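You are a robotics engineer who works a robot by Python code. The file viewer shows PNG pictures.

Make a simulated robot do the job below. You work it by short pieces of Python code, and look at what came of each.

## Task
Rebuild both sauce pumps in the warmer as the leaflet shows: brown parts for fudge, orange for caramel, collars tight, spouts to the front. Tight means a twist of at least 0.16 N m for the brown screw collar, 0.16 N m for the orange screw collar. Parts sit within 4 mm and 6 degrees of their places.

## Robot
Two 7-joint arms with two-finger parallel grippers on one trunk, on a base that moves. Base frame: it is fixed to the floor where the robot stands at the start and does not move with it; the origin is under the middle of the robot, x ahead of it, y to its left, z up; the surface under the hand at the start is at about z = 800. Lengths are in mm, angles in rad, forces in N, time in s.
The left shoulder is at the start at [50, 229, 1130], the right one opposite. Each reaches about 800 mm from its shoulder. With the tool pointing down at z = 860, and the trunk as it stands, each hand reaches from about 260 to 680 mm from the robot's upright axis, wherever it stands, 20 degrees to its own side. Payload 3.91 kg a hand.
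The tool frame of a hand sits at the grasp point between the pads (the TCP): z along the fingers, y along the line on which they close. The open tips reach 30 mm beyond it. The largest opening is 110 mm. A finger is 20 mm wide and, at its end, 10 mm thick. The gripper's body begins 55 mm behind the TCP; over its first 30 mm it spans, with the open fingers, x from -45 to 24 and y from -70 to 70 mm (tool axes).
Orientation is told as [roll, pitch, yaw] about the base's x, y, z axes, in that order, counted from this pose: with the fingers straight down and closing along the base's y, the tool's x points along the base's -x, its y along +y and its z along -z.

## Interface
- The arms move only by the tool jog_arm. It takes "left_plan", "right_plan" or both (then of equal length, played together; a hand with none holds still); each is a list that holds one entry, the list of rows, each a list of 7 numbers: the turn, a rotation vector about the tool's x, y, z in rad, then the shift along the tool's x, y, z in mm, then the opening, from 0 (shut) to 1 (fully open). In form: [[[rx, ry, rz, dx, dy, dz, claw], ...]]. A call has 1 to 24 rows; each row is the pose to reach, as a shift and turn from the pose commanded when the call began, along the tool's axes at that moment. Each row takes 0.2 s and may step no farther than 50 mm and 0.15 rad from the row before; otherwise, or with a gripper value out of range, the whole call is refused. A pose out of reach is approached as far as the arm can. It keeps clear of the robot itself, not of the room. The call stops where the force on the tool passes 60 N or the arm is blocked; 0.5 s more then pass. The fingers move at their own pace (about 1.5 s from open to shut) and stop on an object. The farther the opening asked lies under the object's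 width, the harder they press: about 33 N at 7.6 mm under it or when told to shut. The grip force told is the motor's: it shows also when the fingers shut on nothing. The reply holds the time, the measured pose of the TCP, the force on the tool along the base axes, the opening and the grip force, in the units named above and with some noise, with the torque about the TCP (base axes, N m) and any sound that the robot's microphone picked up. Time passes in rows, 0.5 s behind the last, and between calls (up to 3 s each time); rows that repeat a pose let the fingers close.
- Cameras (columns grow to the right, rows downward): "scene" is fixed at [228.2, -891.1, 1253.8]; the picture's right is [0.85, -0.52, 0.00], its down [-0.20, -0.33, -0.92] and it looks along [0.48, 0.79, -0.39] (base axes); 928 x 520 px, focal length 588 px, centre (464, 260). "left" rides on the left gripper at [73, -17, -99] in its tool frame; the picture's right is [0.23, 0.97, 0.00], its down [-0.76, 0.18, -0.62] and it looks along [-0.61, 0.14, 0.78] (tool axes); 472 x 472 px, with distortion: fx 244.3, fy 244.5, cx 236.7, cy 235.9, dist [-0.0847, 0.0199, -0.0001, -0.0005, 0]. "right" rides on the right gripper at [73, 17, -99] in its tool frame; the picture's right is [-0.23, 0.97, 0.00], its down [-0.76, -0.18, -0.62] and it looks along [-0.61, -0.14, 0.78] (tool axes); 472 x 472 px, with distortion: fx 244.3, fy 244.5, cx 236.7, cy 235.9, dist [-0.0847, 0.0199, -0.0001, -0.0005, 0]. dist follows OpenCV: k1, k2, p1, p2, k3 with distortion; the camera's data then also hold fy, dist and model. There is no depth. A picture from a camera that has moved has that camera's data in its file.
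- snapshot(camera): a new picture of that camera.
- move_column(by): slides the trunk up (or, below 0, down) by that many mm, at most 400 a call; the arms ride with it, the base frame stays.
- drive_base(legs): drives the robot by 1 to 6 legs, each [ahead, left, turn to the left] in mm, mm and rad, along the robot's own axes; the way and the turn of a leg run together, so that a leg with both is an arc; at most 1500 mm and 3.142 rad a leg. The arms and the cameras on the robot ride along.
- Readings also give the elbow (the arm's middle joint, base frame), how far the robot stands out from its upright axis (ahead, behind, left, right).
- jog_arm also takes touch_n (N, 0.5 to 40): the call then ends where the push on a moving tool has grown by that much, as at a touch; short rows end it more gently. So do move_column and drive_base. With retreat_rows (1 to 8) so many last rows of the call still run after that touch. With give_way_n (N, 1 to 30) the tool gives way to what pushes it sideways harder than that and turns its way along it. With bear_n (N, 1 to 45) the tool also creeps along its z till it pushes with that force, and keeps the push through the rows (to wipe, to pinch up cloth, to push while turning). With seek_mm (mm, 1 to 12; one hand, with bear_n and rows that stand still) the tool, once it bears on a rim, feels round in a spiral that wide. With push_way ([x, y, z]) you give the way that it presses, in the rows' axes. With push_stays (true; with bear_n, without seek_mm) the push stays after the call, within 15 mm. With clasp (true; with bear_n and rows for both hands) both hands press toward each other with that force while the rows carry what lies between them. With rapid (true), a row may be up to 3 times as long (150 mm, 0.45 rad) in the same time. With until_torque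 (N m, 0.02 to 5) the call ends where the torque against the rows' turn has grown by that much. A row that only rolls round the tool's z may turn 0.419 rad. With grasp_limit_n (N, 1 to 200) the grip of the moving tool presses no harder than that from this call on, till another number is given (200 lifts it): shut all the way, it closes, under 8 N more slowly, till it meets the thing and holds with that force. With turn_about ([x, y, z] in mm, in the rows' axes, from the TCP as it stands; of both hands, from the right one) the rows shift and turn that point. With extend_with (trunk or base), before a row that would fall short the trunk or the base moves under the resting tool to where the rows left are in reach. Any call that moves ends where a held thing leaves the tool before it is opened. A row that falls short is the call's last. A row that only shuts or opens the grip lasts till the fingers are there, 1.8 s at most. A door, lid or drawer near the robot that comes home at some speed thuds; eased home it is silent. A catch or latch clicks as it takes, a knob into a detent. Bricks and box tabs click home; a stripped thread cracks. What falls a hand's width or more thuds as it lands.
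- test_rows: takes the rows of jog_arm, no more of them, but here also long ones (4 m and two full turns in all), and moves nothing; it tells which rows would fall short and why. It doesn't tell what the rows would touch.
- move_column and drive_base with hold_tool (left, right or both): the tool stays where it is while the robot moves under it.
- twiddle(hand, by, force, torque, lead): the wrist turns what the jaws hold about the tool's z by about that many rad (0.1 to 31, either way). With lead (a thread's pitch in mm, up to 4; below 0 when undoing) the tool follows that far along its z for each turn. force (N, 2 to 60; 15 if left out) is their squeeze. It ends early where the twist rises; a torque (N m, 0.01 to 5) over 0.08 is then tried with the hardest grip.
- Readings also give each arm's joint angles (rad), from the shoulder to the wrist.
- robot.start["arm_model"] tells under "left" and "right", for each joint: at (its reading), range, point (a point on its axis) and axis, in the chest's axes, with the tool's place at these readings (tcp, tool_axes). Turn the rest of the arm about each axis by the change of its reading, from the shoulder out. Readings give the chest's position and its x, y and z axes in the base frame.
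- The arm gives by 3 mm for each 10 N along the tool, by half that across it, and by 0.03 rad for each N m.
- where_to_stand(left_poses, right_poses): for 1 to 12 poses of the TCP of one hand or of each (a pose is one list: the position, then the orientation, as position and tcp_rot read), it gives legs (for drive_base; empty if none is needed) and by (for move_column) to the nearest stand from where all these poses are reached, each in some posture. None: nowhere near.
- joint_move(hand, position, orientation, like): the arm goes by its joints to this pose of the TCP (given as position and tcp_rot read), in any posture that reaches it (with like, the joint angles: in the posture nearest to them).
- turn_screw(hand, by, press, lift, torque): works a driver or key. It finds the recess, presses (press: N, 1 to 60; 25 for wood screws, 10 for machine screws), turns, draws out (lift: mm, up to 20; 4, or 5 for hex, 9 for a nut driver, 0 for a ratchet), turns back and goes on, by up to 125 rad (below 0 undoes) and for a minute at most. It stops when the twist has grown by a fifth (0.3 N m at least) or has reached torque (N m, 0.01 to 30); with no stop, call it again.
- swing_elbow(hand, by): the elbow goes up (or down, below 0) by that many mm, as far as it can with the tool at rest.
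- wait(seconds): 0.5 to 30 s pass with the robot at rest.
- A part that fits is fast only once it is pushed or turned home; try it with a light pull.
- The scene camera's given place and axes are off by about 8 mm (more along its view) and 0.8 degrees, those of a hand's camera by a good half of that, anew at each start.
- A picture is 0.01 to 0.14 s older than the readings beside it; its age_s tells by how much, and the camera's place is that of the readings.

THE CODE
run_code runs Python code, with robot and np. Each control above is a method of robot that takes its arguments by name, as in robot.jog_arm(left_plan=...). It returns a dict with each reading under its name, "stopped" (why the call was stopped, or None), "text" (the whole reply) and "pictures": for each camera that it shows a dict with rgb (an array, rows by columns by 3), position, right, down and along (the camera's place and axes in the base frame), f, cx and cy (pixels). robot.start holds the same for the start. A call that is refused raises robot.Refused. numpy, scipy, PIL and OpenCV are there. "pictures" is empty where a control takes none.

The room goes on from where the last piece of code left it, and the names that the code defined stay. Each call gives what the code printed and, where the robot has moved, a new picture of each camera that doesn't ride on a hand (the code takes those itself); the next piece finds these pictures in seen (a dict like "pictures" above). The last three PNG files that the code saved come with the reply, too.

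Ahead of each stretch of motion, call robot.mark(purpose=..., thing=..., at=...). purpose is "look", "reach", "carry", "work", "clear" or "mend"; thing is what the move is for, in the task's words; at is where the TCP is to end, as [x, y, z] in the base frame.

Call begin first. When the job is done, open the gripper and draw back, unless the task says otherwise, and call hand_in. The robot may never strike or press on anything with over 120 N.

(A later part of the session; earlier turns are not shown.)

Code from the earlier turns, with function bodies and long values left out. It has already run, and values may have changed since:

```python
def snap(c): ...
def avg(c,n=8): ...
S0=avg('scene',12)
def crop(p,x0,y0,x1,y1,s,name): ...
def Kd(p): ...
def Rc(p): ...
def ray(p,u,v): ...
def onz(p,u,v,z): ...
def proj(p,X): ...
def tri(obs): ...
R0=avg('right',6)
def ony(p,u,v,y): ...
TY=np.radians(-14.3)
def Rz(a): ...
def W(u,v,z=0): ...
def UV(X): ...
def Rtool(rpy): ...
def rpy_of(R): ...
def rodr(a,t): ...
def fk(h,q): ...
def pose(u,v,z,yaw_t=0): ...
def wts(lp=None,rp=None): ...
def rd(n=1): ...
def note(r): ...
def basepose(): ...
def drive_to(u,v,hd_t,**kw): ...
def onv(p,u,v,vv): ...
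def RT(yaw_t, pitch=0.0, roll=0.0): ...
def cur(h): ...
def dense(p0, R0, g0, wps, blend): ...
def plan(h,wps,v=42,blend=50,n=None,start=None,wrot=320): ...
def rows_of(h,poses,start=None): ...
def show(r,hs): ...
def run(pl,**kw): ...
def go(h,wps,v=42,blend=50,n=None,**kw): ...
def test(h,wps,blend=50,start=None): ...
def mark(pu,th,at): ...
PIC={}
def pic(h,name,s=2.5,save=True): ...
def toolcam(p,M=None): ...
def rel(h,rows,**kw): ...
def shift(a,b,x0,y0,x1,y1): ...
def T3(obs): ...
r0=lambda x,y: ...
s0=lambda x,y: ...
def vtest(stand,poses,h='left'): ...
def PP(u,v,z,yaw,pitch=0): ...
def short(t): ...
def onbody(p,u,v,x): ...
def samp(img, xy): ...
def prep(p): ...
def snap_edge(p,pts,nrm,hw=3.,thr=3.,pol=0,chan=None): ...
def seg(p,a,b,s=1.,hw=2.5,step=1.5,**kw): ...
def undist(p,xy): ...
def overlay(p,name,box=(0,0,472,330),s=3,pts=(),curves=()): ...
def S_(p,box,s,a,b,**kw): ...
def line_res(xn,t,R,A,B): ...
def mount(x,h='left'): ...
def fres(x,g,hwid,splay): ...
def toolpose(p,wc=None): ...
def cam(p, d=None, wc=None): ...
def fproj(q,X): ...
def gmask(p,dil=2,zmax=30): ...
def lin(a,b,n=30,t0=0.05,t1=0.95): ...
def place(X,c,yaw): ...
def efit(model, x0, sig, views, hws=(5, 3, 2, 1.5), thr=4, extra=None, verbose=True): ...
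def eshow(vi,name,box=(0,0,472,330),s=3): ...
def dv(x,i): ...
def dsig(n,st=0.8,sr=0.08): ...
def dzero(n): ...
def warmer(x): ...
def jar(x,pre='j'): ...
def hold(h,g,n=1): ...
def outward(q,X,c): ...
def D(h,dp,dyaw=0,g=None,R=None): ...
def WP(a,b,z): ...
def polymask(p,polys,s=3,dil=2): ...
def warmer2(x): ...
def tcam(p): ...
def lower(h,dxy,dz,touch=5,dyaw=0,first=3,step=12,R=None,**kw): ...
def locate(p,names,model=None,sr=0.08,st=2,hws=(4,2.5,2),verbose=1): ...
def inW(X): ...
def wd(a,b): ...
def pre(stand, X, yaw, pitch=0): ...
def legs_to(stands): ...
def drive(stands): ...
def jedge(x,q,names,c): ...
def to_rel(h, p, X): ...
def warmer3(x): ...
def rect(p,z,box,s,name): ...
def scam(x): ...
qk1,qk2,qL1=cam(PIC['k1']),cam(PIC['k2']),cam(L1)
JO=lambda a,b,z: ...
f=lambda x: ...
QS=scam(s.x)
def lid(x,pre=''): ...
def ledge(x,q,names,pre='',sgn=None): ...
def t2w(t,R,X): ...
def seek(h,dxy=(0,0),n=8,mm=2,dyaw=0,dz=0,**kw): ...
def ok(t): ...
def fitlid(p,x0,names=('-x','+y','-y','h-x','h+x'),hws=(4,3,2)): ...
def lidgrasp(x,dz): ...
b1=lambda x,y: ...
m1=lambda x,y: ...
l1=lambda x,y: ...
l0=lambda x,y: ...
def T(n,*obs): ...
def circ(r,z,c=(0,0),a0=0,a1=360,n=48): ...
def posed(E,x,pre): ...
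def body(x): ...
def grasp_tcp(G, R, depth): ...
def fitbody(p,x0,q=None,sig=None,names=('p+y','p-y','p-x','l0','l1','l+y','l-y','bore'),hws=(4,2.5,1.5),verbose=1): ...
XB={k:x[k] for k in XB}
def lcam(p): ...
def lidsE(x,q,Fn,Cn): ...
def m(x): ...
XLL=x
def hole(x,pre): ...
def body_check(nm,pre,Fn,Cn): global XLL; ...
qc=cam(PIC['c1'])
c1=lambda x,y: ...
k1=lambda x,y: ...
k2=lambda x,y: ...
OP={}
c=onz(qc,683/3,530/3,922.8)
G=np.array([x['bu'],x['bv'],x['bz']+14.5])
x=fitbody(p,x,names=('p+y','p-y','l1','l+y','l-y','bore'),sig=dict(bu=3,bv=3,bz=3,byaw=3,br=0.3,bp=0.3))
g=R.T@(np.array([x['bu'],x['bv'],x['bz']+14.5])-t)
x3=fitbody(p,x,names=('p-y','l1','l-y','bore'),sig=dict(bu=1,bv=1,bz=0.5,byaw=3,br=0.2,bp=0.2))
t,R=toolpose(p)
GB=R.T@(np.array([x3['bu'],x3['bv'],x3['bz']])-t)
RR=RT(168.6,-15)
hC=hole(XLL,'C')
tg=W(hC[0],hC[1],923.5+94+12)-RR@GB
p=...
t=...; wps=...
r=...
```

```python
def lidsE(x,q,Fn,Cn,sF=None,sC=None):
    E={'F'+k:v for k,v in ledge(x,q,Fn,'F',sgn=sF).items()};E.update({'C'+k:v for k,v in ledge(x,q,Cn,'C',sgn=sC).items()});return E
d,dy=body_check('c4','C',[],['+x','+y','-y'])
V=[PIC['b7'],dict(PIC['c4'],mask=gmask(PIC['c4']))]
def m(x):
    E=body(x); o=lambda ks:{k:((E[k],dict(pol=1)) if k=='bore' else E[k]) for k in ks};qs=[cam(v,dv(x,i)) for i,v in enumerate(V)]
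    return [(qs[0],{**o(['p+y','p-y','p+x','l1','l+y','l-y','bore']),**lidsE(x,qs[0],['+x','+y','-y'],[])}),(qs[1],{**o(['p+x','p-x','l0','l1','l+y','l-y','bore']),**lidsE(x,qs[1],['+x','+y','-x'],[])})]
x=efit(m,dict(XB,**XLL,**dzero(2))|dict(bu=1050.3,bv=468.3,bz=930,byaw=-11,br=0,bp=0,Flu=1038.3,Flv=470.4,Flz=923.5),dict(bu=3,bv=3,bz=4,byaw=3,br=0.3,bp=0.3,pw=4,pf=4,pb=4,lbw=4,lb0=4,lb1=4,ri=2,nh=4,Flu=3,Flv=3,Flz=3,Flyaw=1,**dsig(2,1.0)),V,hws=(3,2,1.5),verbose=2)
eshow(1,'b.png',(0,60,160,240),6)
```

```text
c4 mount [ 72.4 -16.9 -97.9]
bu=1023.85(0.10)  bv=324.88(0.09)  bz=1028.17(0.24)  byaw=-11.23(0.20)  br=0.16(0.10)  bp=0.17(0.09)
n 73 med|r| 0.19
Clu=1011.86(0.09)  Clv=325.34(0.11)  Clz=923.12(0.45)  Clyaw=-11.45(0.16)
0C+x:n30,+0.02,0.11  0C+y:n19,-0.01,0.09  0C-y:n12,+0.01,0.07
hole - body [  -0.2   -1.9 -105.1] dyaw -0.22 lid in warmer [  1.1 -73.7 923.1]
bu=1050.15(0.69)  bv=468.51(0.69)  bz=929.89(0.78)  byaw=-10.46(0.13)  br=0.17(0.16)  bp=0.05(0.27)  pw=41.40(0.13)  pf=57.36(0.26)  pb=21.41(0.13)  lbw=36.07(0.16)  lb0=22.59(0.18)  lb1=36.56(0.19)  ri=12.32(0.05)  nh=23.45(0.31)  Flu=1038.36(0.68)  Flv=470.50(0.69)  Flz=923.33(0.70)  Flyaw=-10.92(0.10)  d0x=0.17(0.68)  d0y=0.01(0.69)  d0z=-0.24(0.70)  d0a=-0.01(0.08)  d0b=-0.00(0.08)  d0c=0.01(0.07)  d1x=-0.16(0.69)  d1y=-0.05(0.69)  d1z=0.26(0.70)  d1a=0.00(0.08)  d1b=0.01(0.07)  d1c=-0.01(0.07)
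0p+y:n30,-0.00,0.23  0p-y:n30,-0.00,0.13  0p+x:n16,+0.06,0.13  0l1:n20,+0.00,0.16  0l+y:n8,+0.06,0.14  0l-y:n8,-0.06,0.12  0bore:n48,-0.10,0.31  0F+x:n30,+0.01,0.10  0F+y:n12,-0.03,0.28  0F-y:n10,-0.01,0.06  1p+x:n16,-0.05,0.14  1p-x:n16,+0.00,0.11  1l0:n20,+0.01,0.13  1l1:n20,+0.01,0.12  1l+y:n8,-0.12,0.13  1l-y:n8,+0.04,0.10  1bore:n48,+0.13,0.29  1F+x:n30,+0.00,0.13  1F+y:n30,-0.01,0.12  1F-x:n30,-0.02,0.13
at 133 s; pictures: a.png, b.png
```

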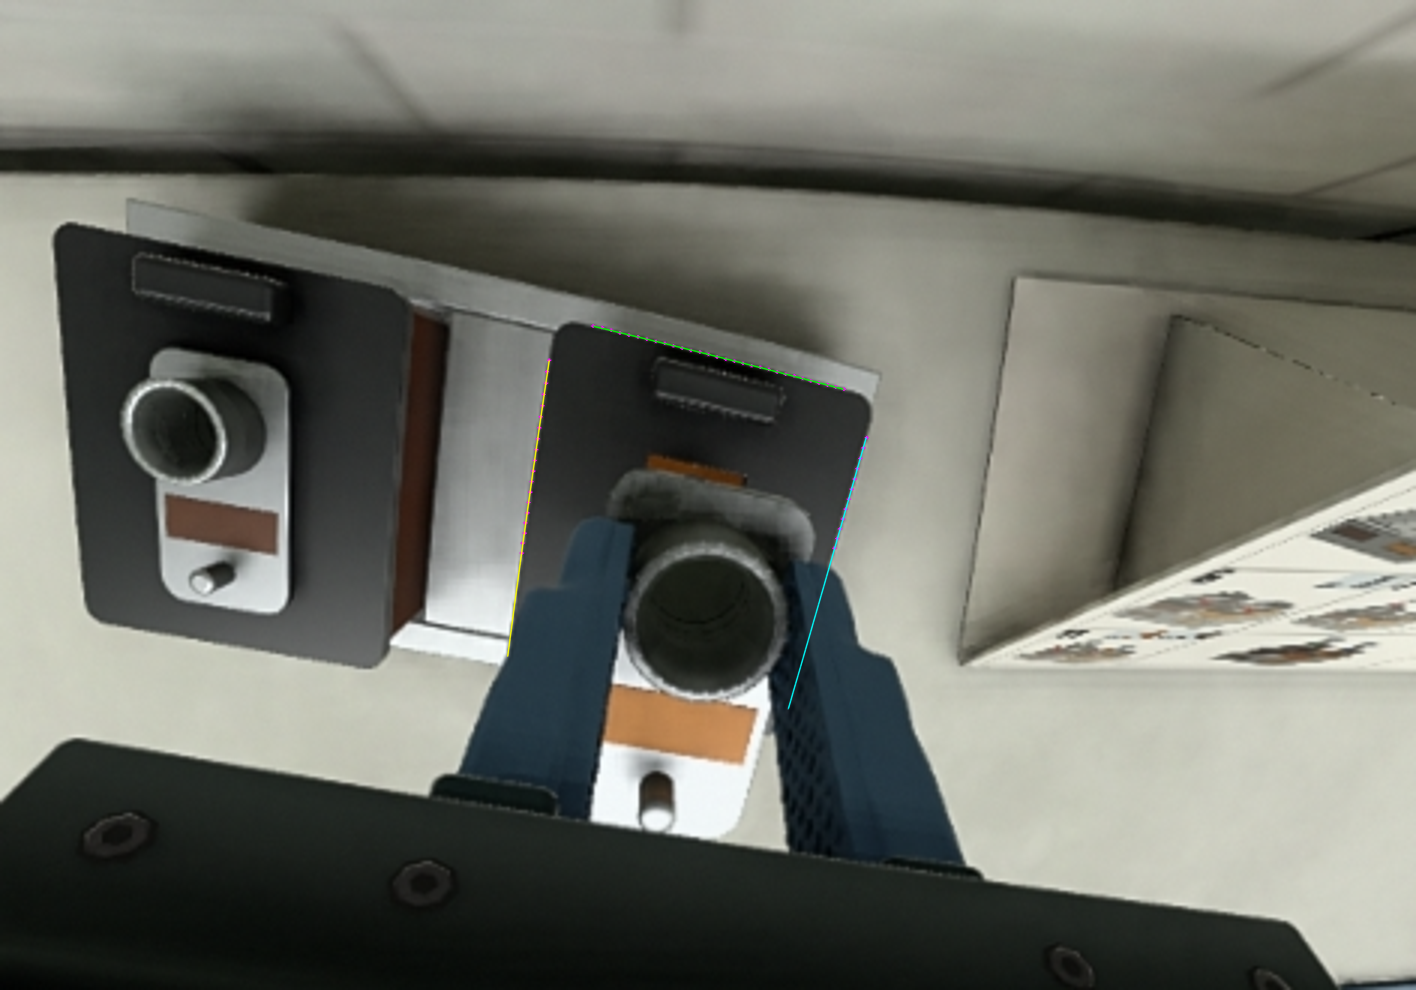

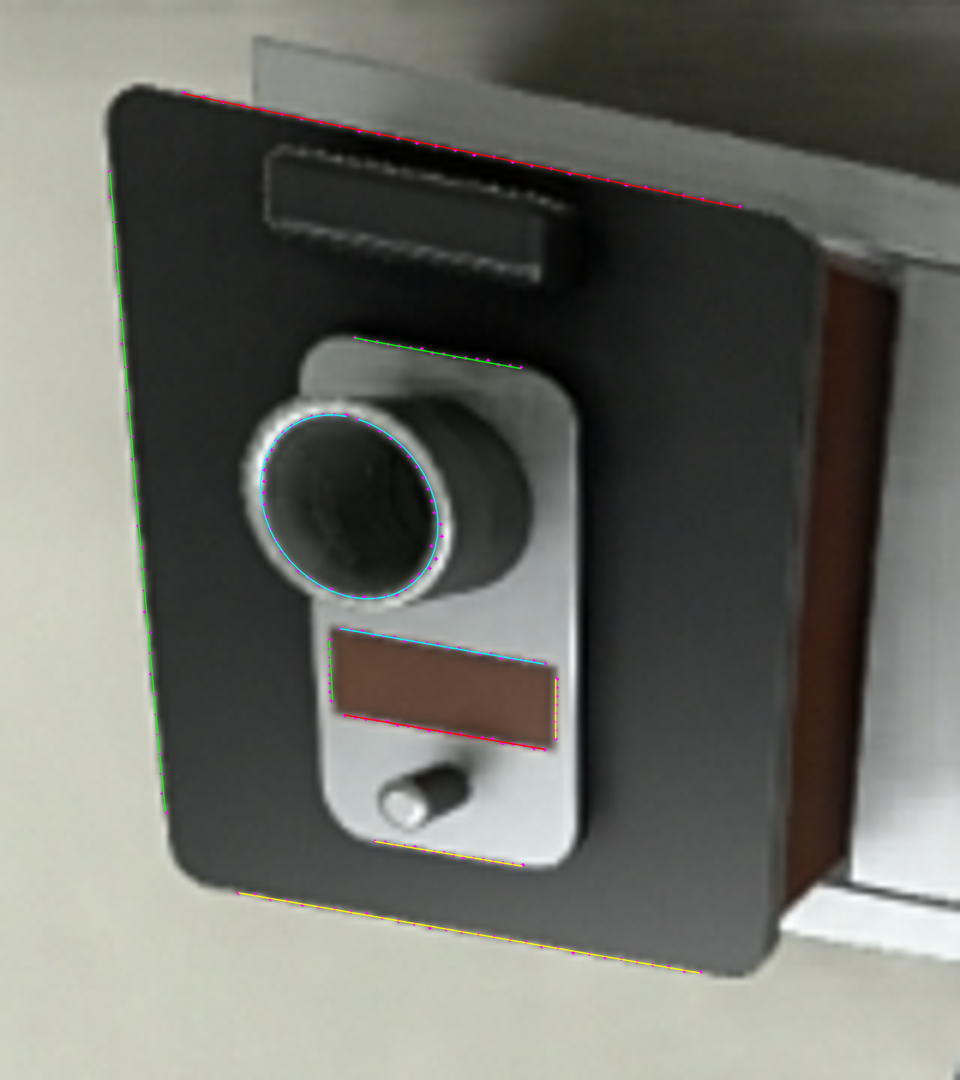

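```python
for k in ('pw','pf','pb','lbw','lb0','lb1','ri','nh'): XB[k]=x[k]
BF={k:x[k] for k in XB}
GB=GB+np.array([-0.4,0,0.8])
r=lower('left',d[:2],87,touch=5,dyaw=dy,first=5,step=17)
d,dy=body_check('c5','C',[],['+x','+y','-y'])
if not r['stopped'] and np.hypot(*d[:2])<2.5:
    r=lower('left',d[:2],-d[2]-1,touch=6,dyaw=dy,first=2,step=8)
    d,dy=body_check('c6','C',[],['+x','+y','-y'])
```

```text
left uvz [1018.3  323.3  973.1] rpy [  0.2  15.1 168.5] F [-0.3 -0.7 -0.4] M [0.02, 0.03, 0.03] w 28.4 gf 33.4 q [1.56, 2.41, -1.49, 1.1, -1.61, 1.38, 0.07] elb [ 674.9  393.4 1136. ]
  t 136.8 stopped None {"left joints allow a turn about the tool's z of": [2.967, -2.967]}
c5 mount [ 72.5 -16.9 -98.8]
bu=1023.38(0.10)  bv=322.24(0.09)  bz=939.37(0.24)  byaw=-11.61(0.20)  br=0.17(0.10)  bp=0.18(0.09)
n 73 med|r| 0.19
Clu=1012.27(0.06)  Clv=324.91(0.07)  Clz=922.84(0.20)  Clyaw=-11.57(0.10)
0C+x:n30,+0.01,0.12  0C+y:n21,+0.01,0.10  0C-y:n13,-0.02,0.10
hole - body [  0.6   0.3 -16.5] dyaw 0.05 lid in warmer [  1.6 -74.  922.8]
left uvz [1018.8  323.7  964.4] rpy [  0.1  15.2 168.4] F [ 0.4 -0.5  0.3] M [0.06, -0.04, 0.02] w 28.4 gf 32.7 q [1.57, 2.41, -1.51, 1.1, -1.62, 1.36, 0.07] elb [ 675.2  393.5 1133.9]
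  t 138.3 stopped stopped in row 3 (left hand): the force on the tool changed by as much as was asked; the commanded pose now lies on the row's line, as far along as the tool got {"left joints allow a turn about the tool's z of": [2.967, -2.967], 'stopped in row 3 (left hand)': "the force on the tool changed by as much as was asked; the commanded pose now lies on the row's line, as far along as the tool got"}
c6 mount [ 71.3 -16.6 -97.9]
bu=1023.56(0.10)  bv=322.42(0.09)  bz=930.14(0.24)  byaw=-11.63(0.20)  br=0.16(0.10)  bp=0.20(0.09)
n 73 med|r| 0.18
Clu=1012.48(0.05)  Clv=325.13(0.07)  Clz=923.14(0.18)  Clyaw=-11.51(0.10)
0C+x:n30,+0.01,0.11  0C+y:n21,-0.03,0.16  0C-y:n13,-0.00,0.15
hole - body [ 0.7  0.3 -7. ] dyaw 0.12 lid in warmer [  1.7 -73.8 923.1]
at 138 s; pictures: scene, a.png
```

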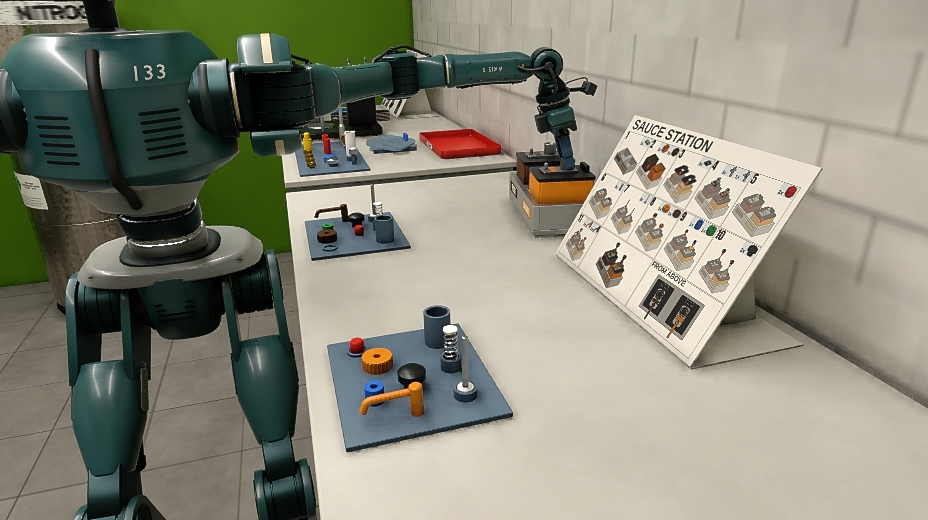

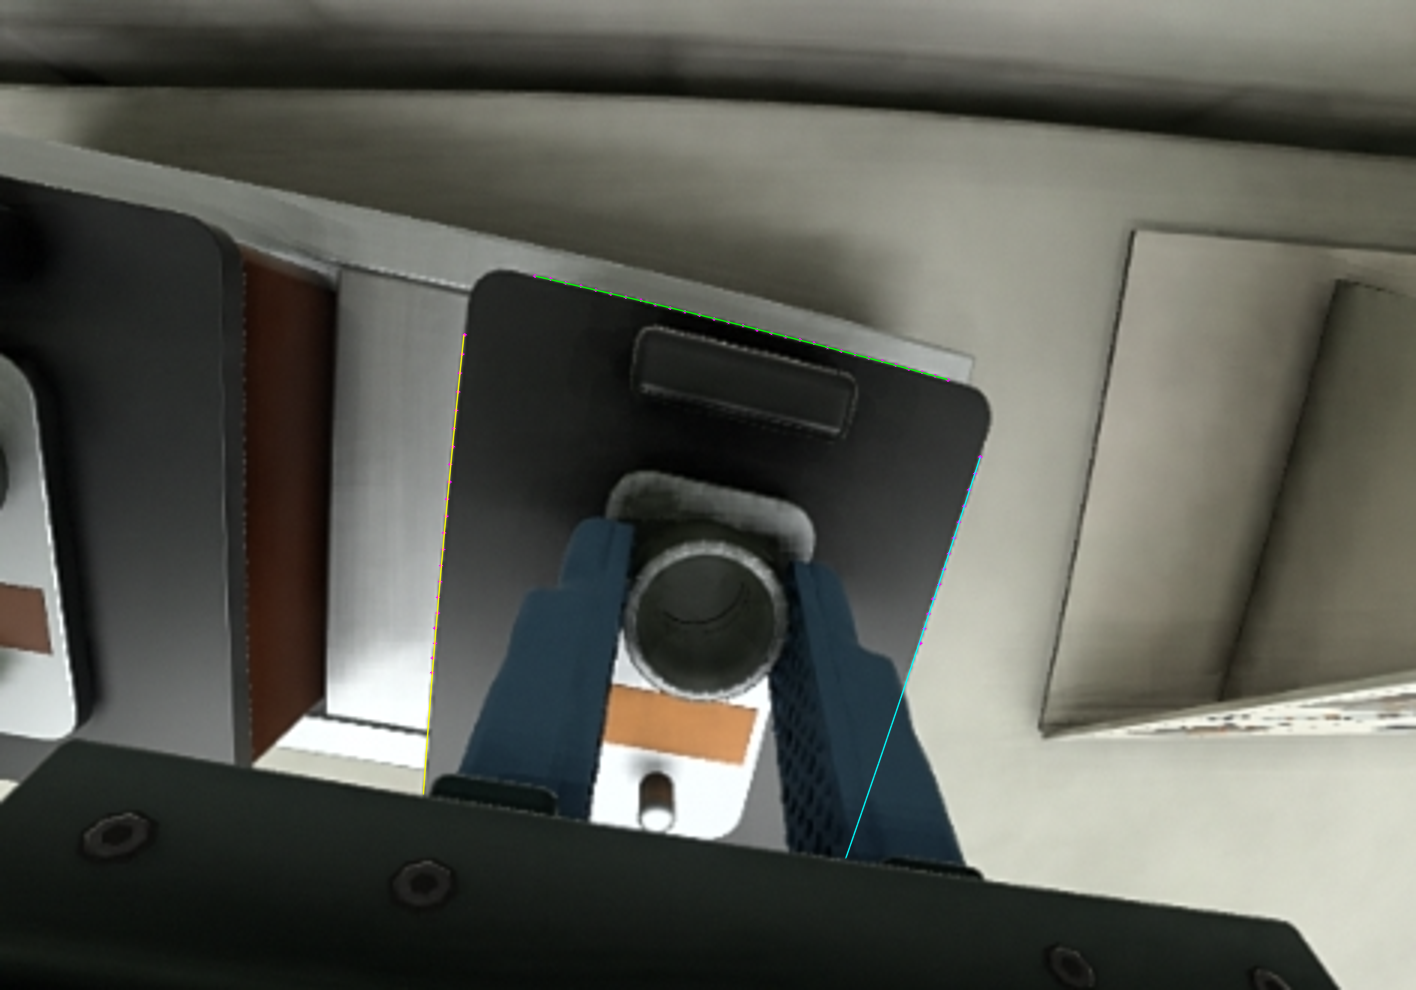

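```python
mark('clear','orange pump body',W(1012,323,1010))
p0,R0_=cur('left');tg=p0+Rz(TY)@np.r_[wd(-1.2,-1.0),0.2]
r=run({'left':[(tg,R0_,0.0),(tg,R0_,0.45)]})
p=pic('left','c7',3,False)
BC=fitbody(p,dict(XB,bu=1022.5,bv=321.6,bz=930,byaw=-11.6,br=0,bp=0),names=('p+y','p-y','p+x','l1','l+y','l-y','bore'),sig=dict(bu=3,bv=3,bz=3,byaw=3,br=0.2,bp=0.2))
RR=RT(150,-15);tg=W(*grasp_tcp((503.4,-76.5,846),RR,30))
mark('reach','red valve for the caramel pump',W(*grasp_tcp((503.4,-76.5,815),RR,30)))
wps=[D('left',(-8,0,50),g=0.45),(W(880,150,1010),RT(165,-15),0.4),(W(560,-70,940),RT(152,-15),0.36),(tg,RR,0.36)]
t=test('left',wps,blend=(25,100,50))
if t['text'].startswith('every'):
    r=go('left',wps,v=44,blend=(25,100,50))
    p=pic('left','v1',3)
```

```text
left uvz [1016.   325.2  964.9] rpy [  0.1  15.2 168.5] F [0.3 0.6 0.8] M [0.02, -0.0, -0.01] w 49.4 gf 0.1 q [1.57, 2.42, -1.52, 1.12, -1.62, 1.36, 0.07] elb [ 673.9  396.3 1132.4]
  t 138.9 stopped None {"left joints allow a turn about the tool's z of": [2.967, -2.967]}
c7 mount [ 72.4 -14.7 -97.6]
bu=1022.12(0.07)  bv=322.35(0.05)  bz=930.33(0.20)  byaw=-11.50(0.12)  br=0.06(0.14)  bp=0.09(0.13)
n 159 med|r| 0.13
20 every row is in reach
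left uvz [498.1 -73.9 874.7] rpy [  0.2  14.7 150.3] F [ 0.  -0.4  0.5] M [-0.04, -0.01, -0.01] w 39.8 gf 0.1 q [1.2, 1.22, -1.51, 2.47, -2.07, 1.67, 2.32] elb [ 732.5   57.4 1086.7]
  t 143.2 stopped None {"left joints allow a turn about the tool's z of": [5.411, -0.698]}
v1 mount [ 71.8 -16.  -98.1]
at 143 s; pictures: scene, v1.png
```

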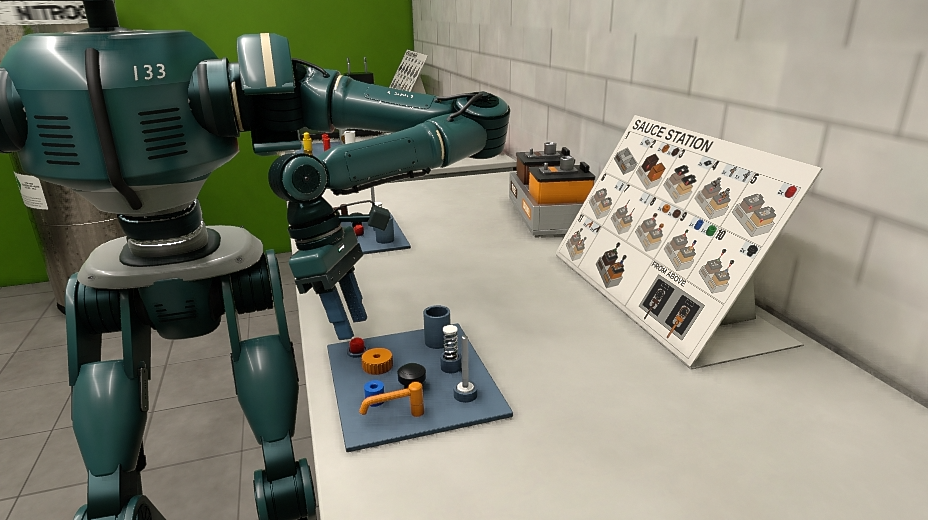

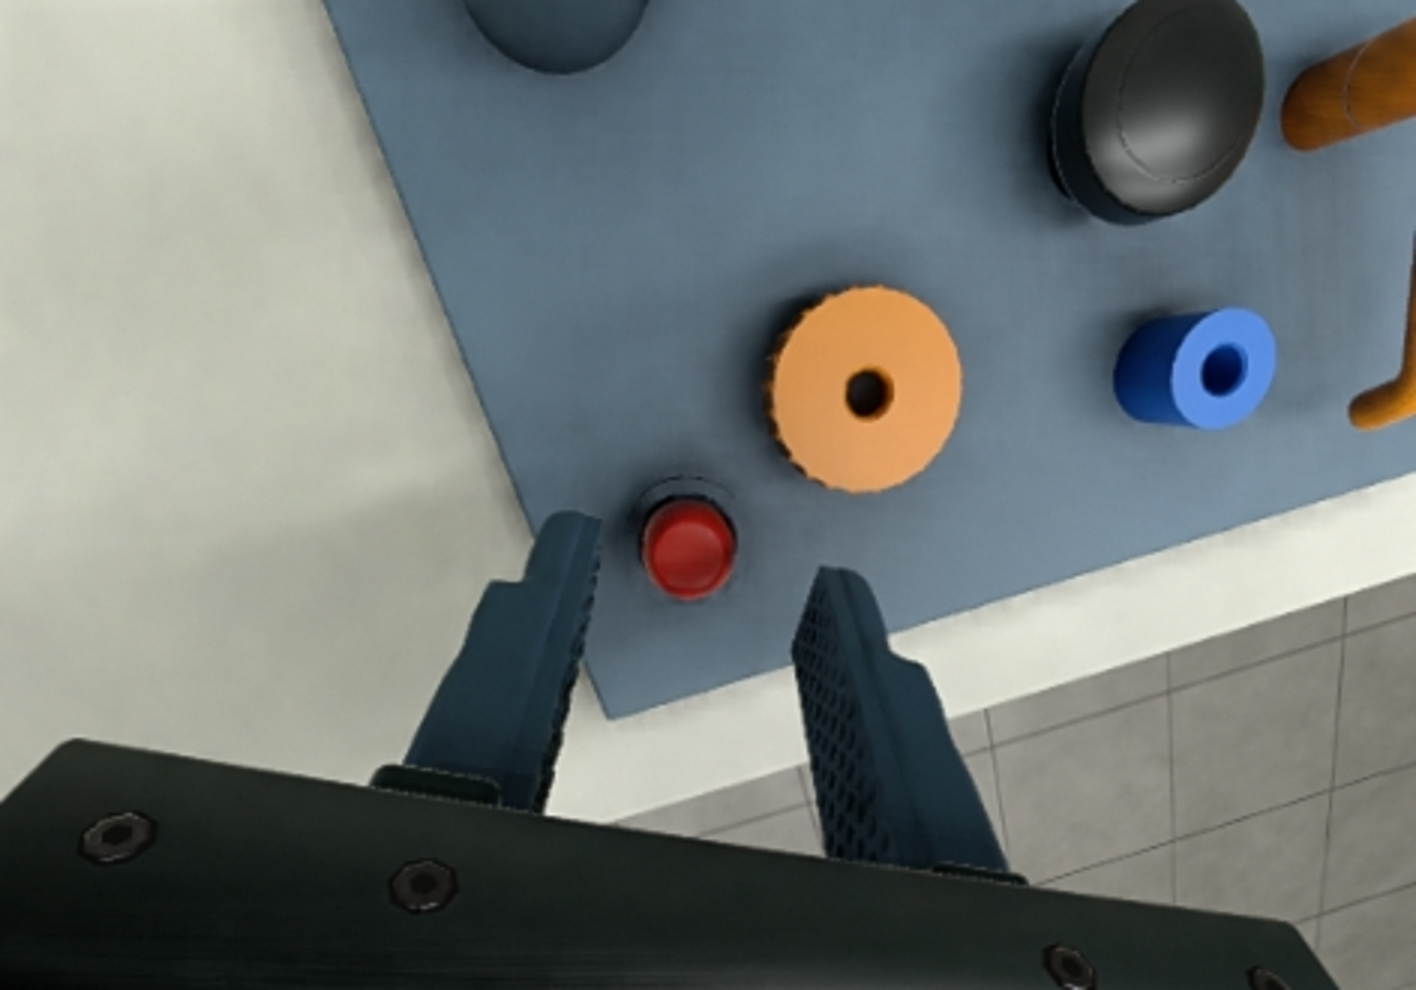

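```python
def sil(q,c,r,z0,z1,r0=None,parts='tsb',ch=0.):
    # outline of an upright cylinder, counter-clockwise from above
    r0=r if r0 is None else r0
    dv_=q['position'][:2]-np.array(c[:2]);dd=np.linalg.norm(dv_);a=np.degrees(np.arctan2(dv_[1],dv_[0]));b=np.degrees(np.arccos(min(r/dd,1)))
    E={}
    if 't' in parts: E['t']=circ(r,z1-ch,c,a+b+3,a+357-b,40)
    if 'b' in parts and b>10: E['b']=circ(r0,z0,c,a-b+5,a+b-5,20)
    if 's' in parts and b>10:
        P1=circ(r,0,c,a+b,a+b+1,2)[0];P2=circ(r,0,c,a-b,a-b+1,2)[0]
        E['s1']=lin(P1+[0,0,z0],P1+[0,0,z1],10,.15,.85);E['s2']=lin(P2+[0,0,z1],P2+[0,0,z0],10,.15,.85)
    return E
RED=np.array([-1,.5,.5]);ORG=np.array([-.7,0,.7]);BLU=np.array([.7,.1,-.8]);GRN=np.array([.5,-1,.5])
def opt(E,pre='',**o): return {pre+k:(v,o) for k,v in E.items()}
V=[PIC['v1'],PIC['c1'],PIC['k1']]
def m(x):
    out=[]
    for i,v in enumerate(V):
        q=cam(v,dv(x,i));E={}
        E.update(opt(sil(q,(x['vu'],x['vv']),x['vr'],x['vz0'],x['vz'],parts='ts'),'v',chan=RED))
        E.update(opt(sil(q,(x['cu'],x['cv']),x['cr'],805,x['cz'],parts='t'),'c',chan=ORG));E['ch']=(circ(x['chr'],x['cz'],(x['cu'],x['cv']),n=24),dict(pol=1))
        if i!=1:
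            E.update(opt(sil(q,(x['su'],x['sv']),x['sr'],x['sz0'],x['sz'],parts='tsb' if i==0 else 's'),'s',chan=BLU));E['sh']=(circ(x['shr'],x['sz'],(x['su'],x['sv']),n=24),dict(pol=1))
        out.append((q,E))
    return out
x0=dict(vu=502.5,vv=-75.5,vr=9.5,vz0=808,vz=822,cu=526,cv=-122.3,cr=20,cz=822.4,chr=5,su=508,sv=-196.6,sr=11.5,sz=826,sz0=805,shr=5,**dzero(3))
x=efit(m,x0,dict(vu=3,vv=3,vr=2,vz=4,cu=3,cv=3,cr=3,cz=4,chr=2,su=3,sv=3,sr=2,sz=4,sz0=3,shr=2,**dsig(3,0.8)),V,hws=(4,2.5,1.5),verbose=2)
eshow(0,'a.png',(200,70,440,220),6);crop(S0,340,330,440,425,12,'b.png')
```

```text
vu=505.89(0.67)  vv=-76.49(0.50)  vr=9.94(0.07)  vz=823.42(0.97)  cu=526.55(0.61)  cv=-122.39(0.49)  cr=20.18(0.10)  cz=823.20(0.87)  chr=4.85(0.07)  su=510.44(0.65)  sv=-197.31(0.55)  sr=11.85(0.07)  sz=828.54(0.81)  sz0=806.73(0.90)  shr=5.29(0.08)  d0x=-0.59(0.58)  d0y=0.45(0.50)  d0z=-0.54(0.55)  d0a=0.02(0.08)  d0b=0.01(0.08)  d0c=-0.01(0.08)  d1x=-0.33(0.56)  d1y=-0.80(0.52)  d1z=0.13(0.66)  d1a=-0.03(0.08)  d1b=0.01(0.08)  d1c=0.02(0.08)  d2x=0.47(0.71)  d2y=0.48(0.61)  d2z=0.10(0.64)  d2a=0.01(0.08)  d2b=-0.01(0.07)  d2c=-0.03(0.07)
0vt:n40,+0.03,0.24  0vs1:n10,-0.14,0.14  0vs2:n10,-0.18,0.02  0ct:n40,+0.02,0.20  0ch:n24,-0.04,0.59  0st:n40,-0.04,0.11  0sb:n20,+0.02,0.45  0ss1:n10,+0.09,0.14  0ss2:n9,+0.10,0.48  0sh:n21,-0.06,0.36  1vt:n40,+0.03,0.07  1vs1:n10,-0.00,0.08  1vs2:n10,+0.08,0.07  1ct:n40,+0.01,0.05  1ch:n24,+0.00,0.13  2vt:n17,+0.12,0.26  2vs2:n10,-0.16,0.10  2ct:n40,+0.06,0.12  2ch:n24,+0.13,0.08  2ss1:n10,+0.06,0.13  2ss2:n4,+0.48,0.08  2sh:n14,+0.21,0.13
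at 143 s; pictures: a.png, b.png
```

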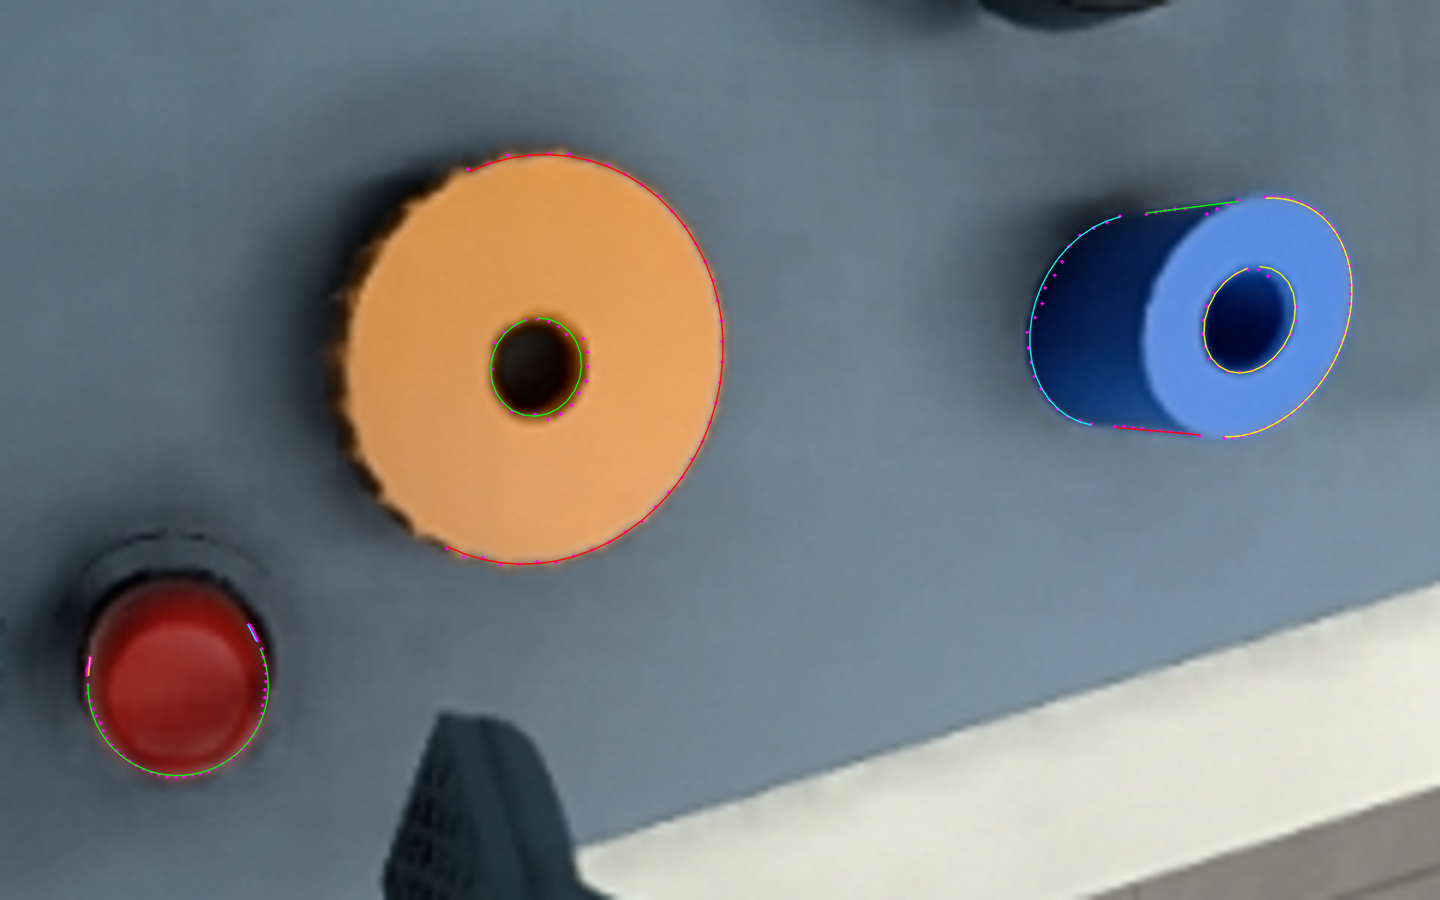

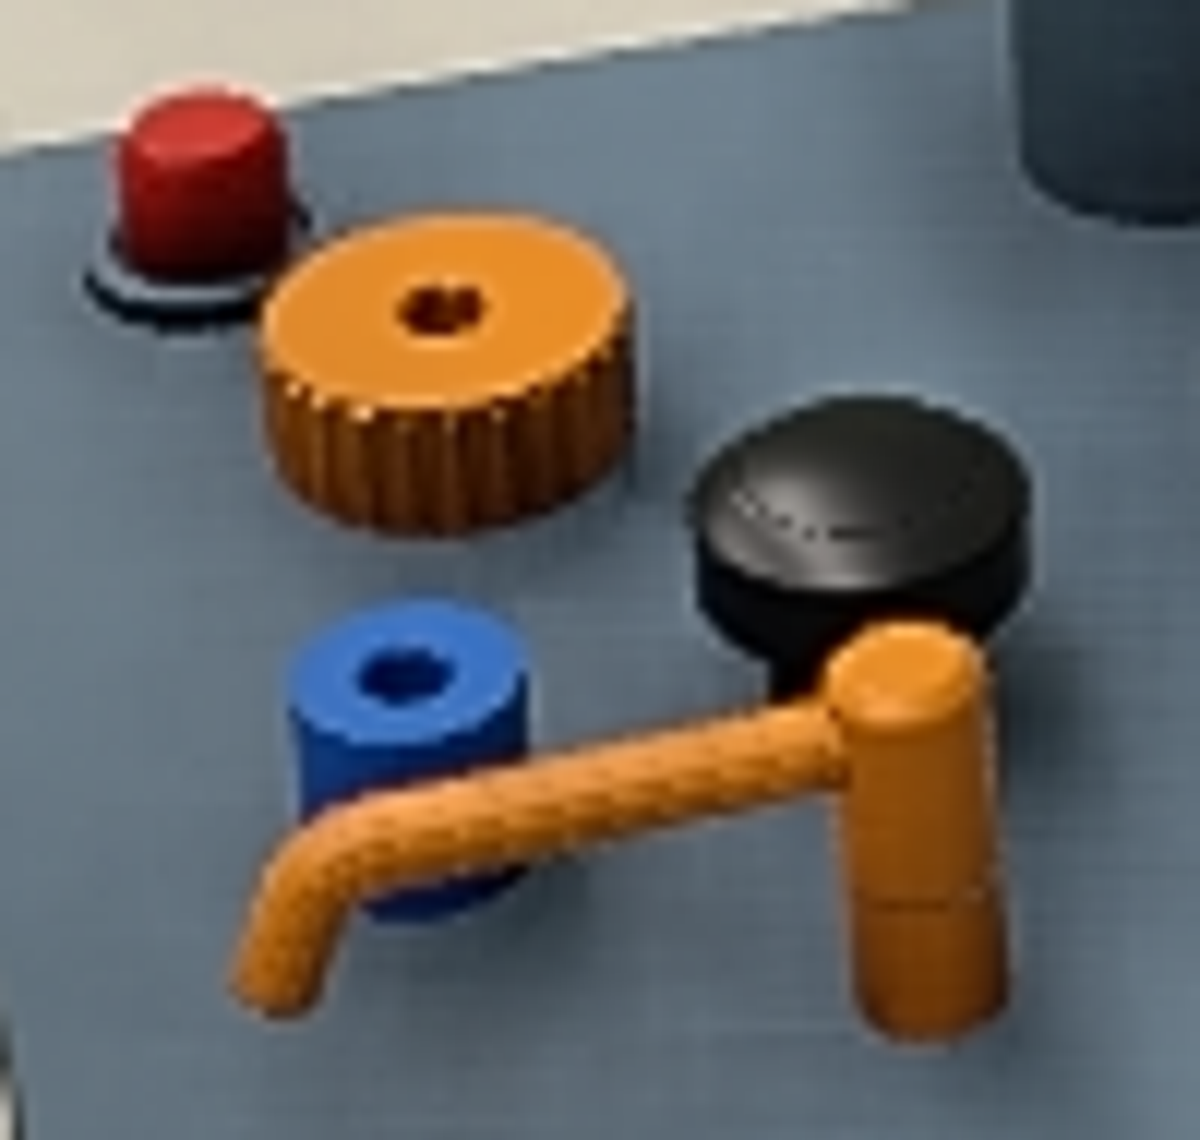

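```python
XO=dict(x);d0=dv(x,0)
def pick(p,c,ztip,zmid,RR,g,v=14,over=14):
    # c: axis of the part in the picture's own frame; fingertips end at height ztip, the tool axis crosses the part's axis at zmid
    dirz=UV(RR[:,2]);depth=30-(zmid-ztip)/(-dirz[2])
    tg=to_rel('left',p,grasp_tcp((c[0],c[1],zmid),RR,depth))
    h=cur('left')[0][2]-tg[2]
    ps=plan('left',[(tg+[0,0,max(h-5,over)],RR,g),(tg,RR,g)],v=v,blend=4)
    return run({'left':ps+[(tg,RR,0.0)]})
RR=RT(150,-15)
r=pick(PIC['v1'],np.array([x['vu'],x['vv']])-d0[:2],816-d0[2],819.5-d0[2],RR,0.3)
p=pic('left','v2',3,False);p['mask']=gmask(p,dil=0)
def fitcyl(p,c,r,z0,z1,chan,parts='t',hole=None,sig=None,hws=(4,2.5,1.5),verbose=1,nomask=False,**o):
    def m(x):
        q=cam(p);E=opt(sil(q,(x['u'],x['v']),x['r'],x['z']-(z1-z0),x['z'],parts=parts),chan=chan,nomask=nomask,**o) if parts else {}
        if hole: E['h']=(circ(hole,x['z'],(x['u'],x['v']),n=24),dict(pol=1))
        return [(q,E)]
    return efit(m,dict(u=c[0],v=c[1],z=z1,r=r),sig or dict(u=2,v=2,z=1),[p],hws=hws,verbose=verbose)
xv=fitcyl(p,(x['vu'],x['vv']),10,808,823.4,RED,'ts');eshow(0,'a.png',(170,130,300,260),7)
t,R=toolpose(p);GV=R.T@(np.array([xv['u'],xv['v'],xv['z']-18.4])-t);print('foot in tool',GV,t)
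```

```text
left uvz [499.9 -74.3 845.9] rpy [ -0.3  15.1 149.8] F [-0.1 -0.8  0.1] M [0.01, -0.01, 0.0] w 18.7 gf 32.9 q [1.13, 1.21, -1.55, 2.43, -2.17, 1.61, 2.31] elb [ 736.4   62.5 1078.3]
  t 145.2 stopped None {"left joints allow a turn about the tool's z of": [5.411, -0.698]}
v2 mount [ 73.5 -17.5 -98.4]
u=504.66(0.32)  v=-77.09(0.09)  z=823.47(0.78)
n 29 med|r| 0.16
foot in tool [-5.5  0.4 40.6] [500.3 -74.3 845.7]
at 145 s; pictures: scene, a.png
```

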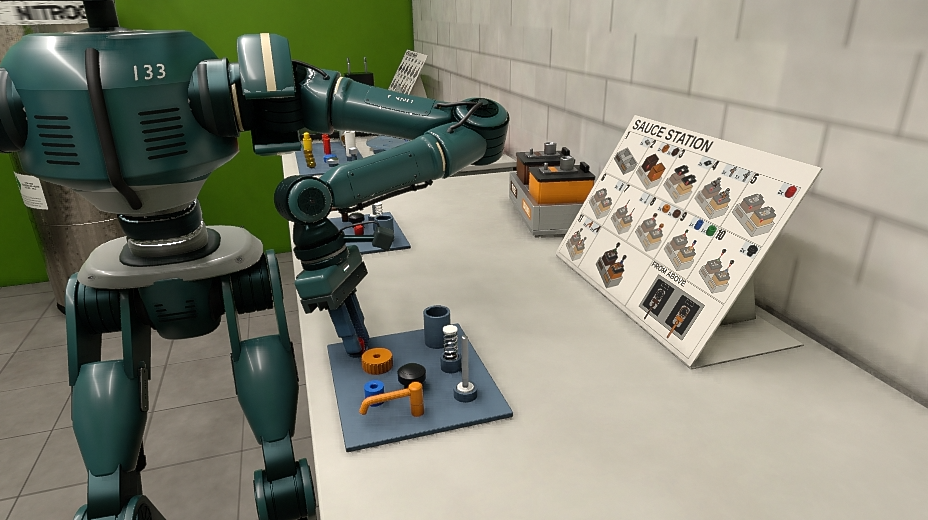

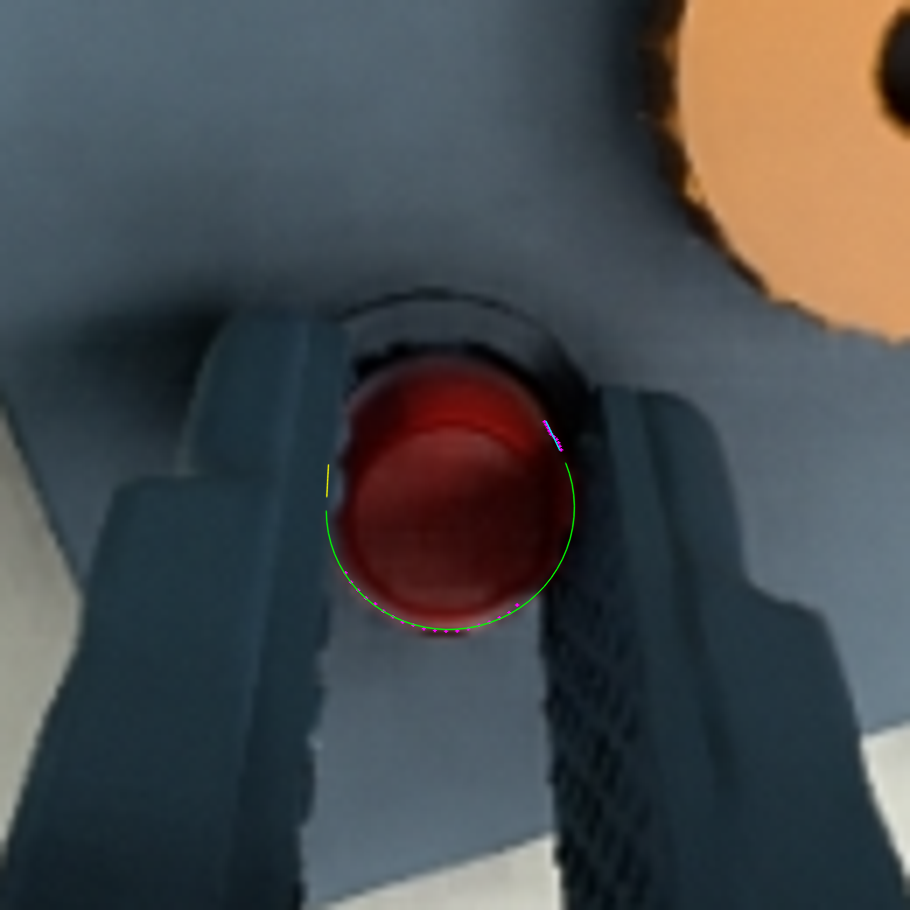

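```python
GV[1]=0
def axis_pt(B,z): return np.array([B['bu'],B['bv'],z])
RR=RT(168.5,-15);tg=W(*axis_pt(BC,953.6+9))-RR@GV
mark('carry','red valve for the caramel pump',tg-[0,0,15])
wps=[D('left',(8,0,110)),(W(900,170,1015),RT(165,-15),None),(tg+[0,0,15],RR,None),(tg,RR,None)]
t=test('left',wps,blend=(60,100,12))
if t['text'].startswith('every'):
    r=go('left',wps,v=44,blend=(60,100,12))
    p=pic('left','v3',3)
```

```text
21 left hand would fall short: row 4, 5, 6, 7, 8, 9, 10, 11, 12, 13, 14, 15, 16, 17, 18, 19, 20 (row 4: joint 4 at its end (1 is at the shoulder); short by 30.0 mm and 0.0 rad; another posture of the arm reaches the last pose; with extend_with the robot looks for a place from which the rows are in reach)
at 145 s; pictures: scene
```

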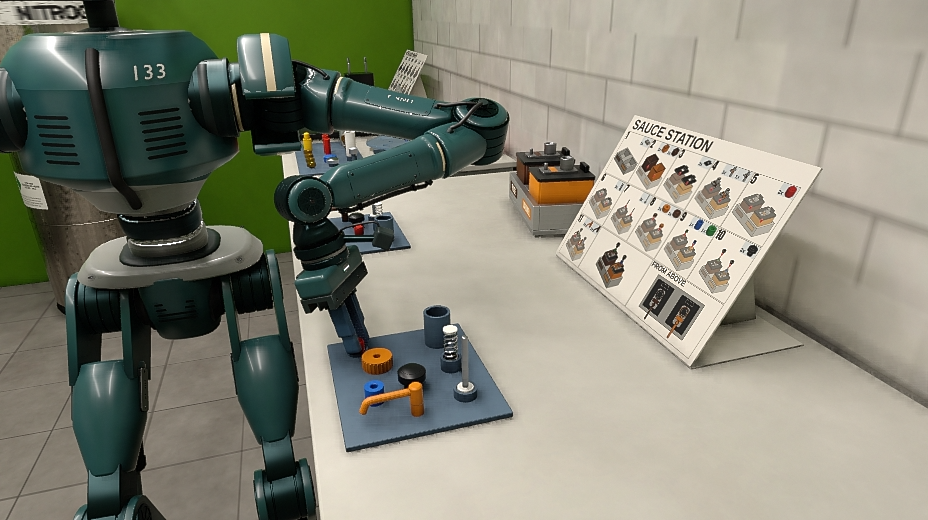

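```python
wps=[D('left',(0,0,35)),(W(610,-85,945),RT(153,-15),None),(W(900,120,1015),RT(165,-15),None),(tg+[0,0,15],RR,None),(tg,RR,None)]
t=test('left',wps,blend=(20,50,100,12))
if t['text'].startswith('every'):
    r=go('left',wps,v=44,blend=(20,50,100,12))
    p=pic('left','v3',3)
```

```text
21 every row is in reach
left uvz [1017.5  325.6 1003.5] rpy [ -0.1  14.7 168.5] F [-0.2 -0.7 -0.7] M [0.03, 0.02, -0.01] w 18.7 gf 32.7 q [1.5, 2.4, -1.42, 1.08, -1.59, 1.43, 0.06] elb [ 674.5  391.7 1152. ]
  t 149.7 stopped None {"left joints allow a turn about the tool's z of": [2.967, -2.967]}
v3 mount [ 72.4 -16.  -97.9]
at 150 s; pictures: scene, v3.png
```

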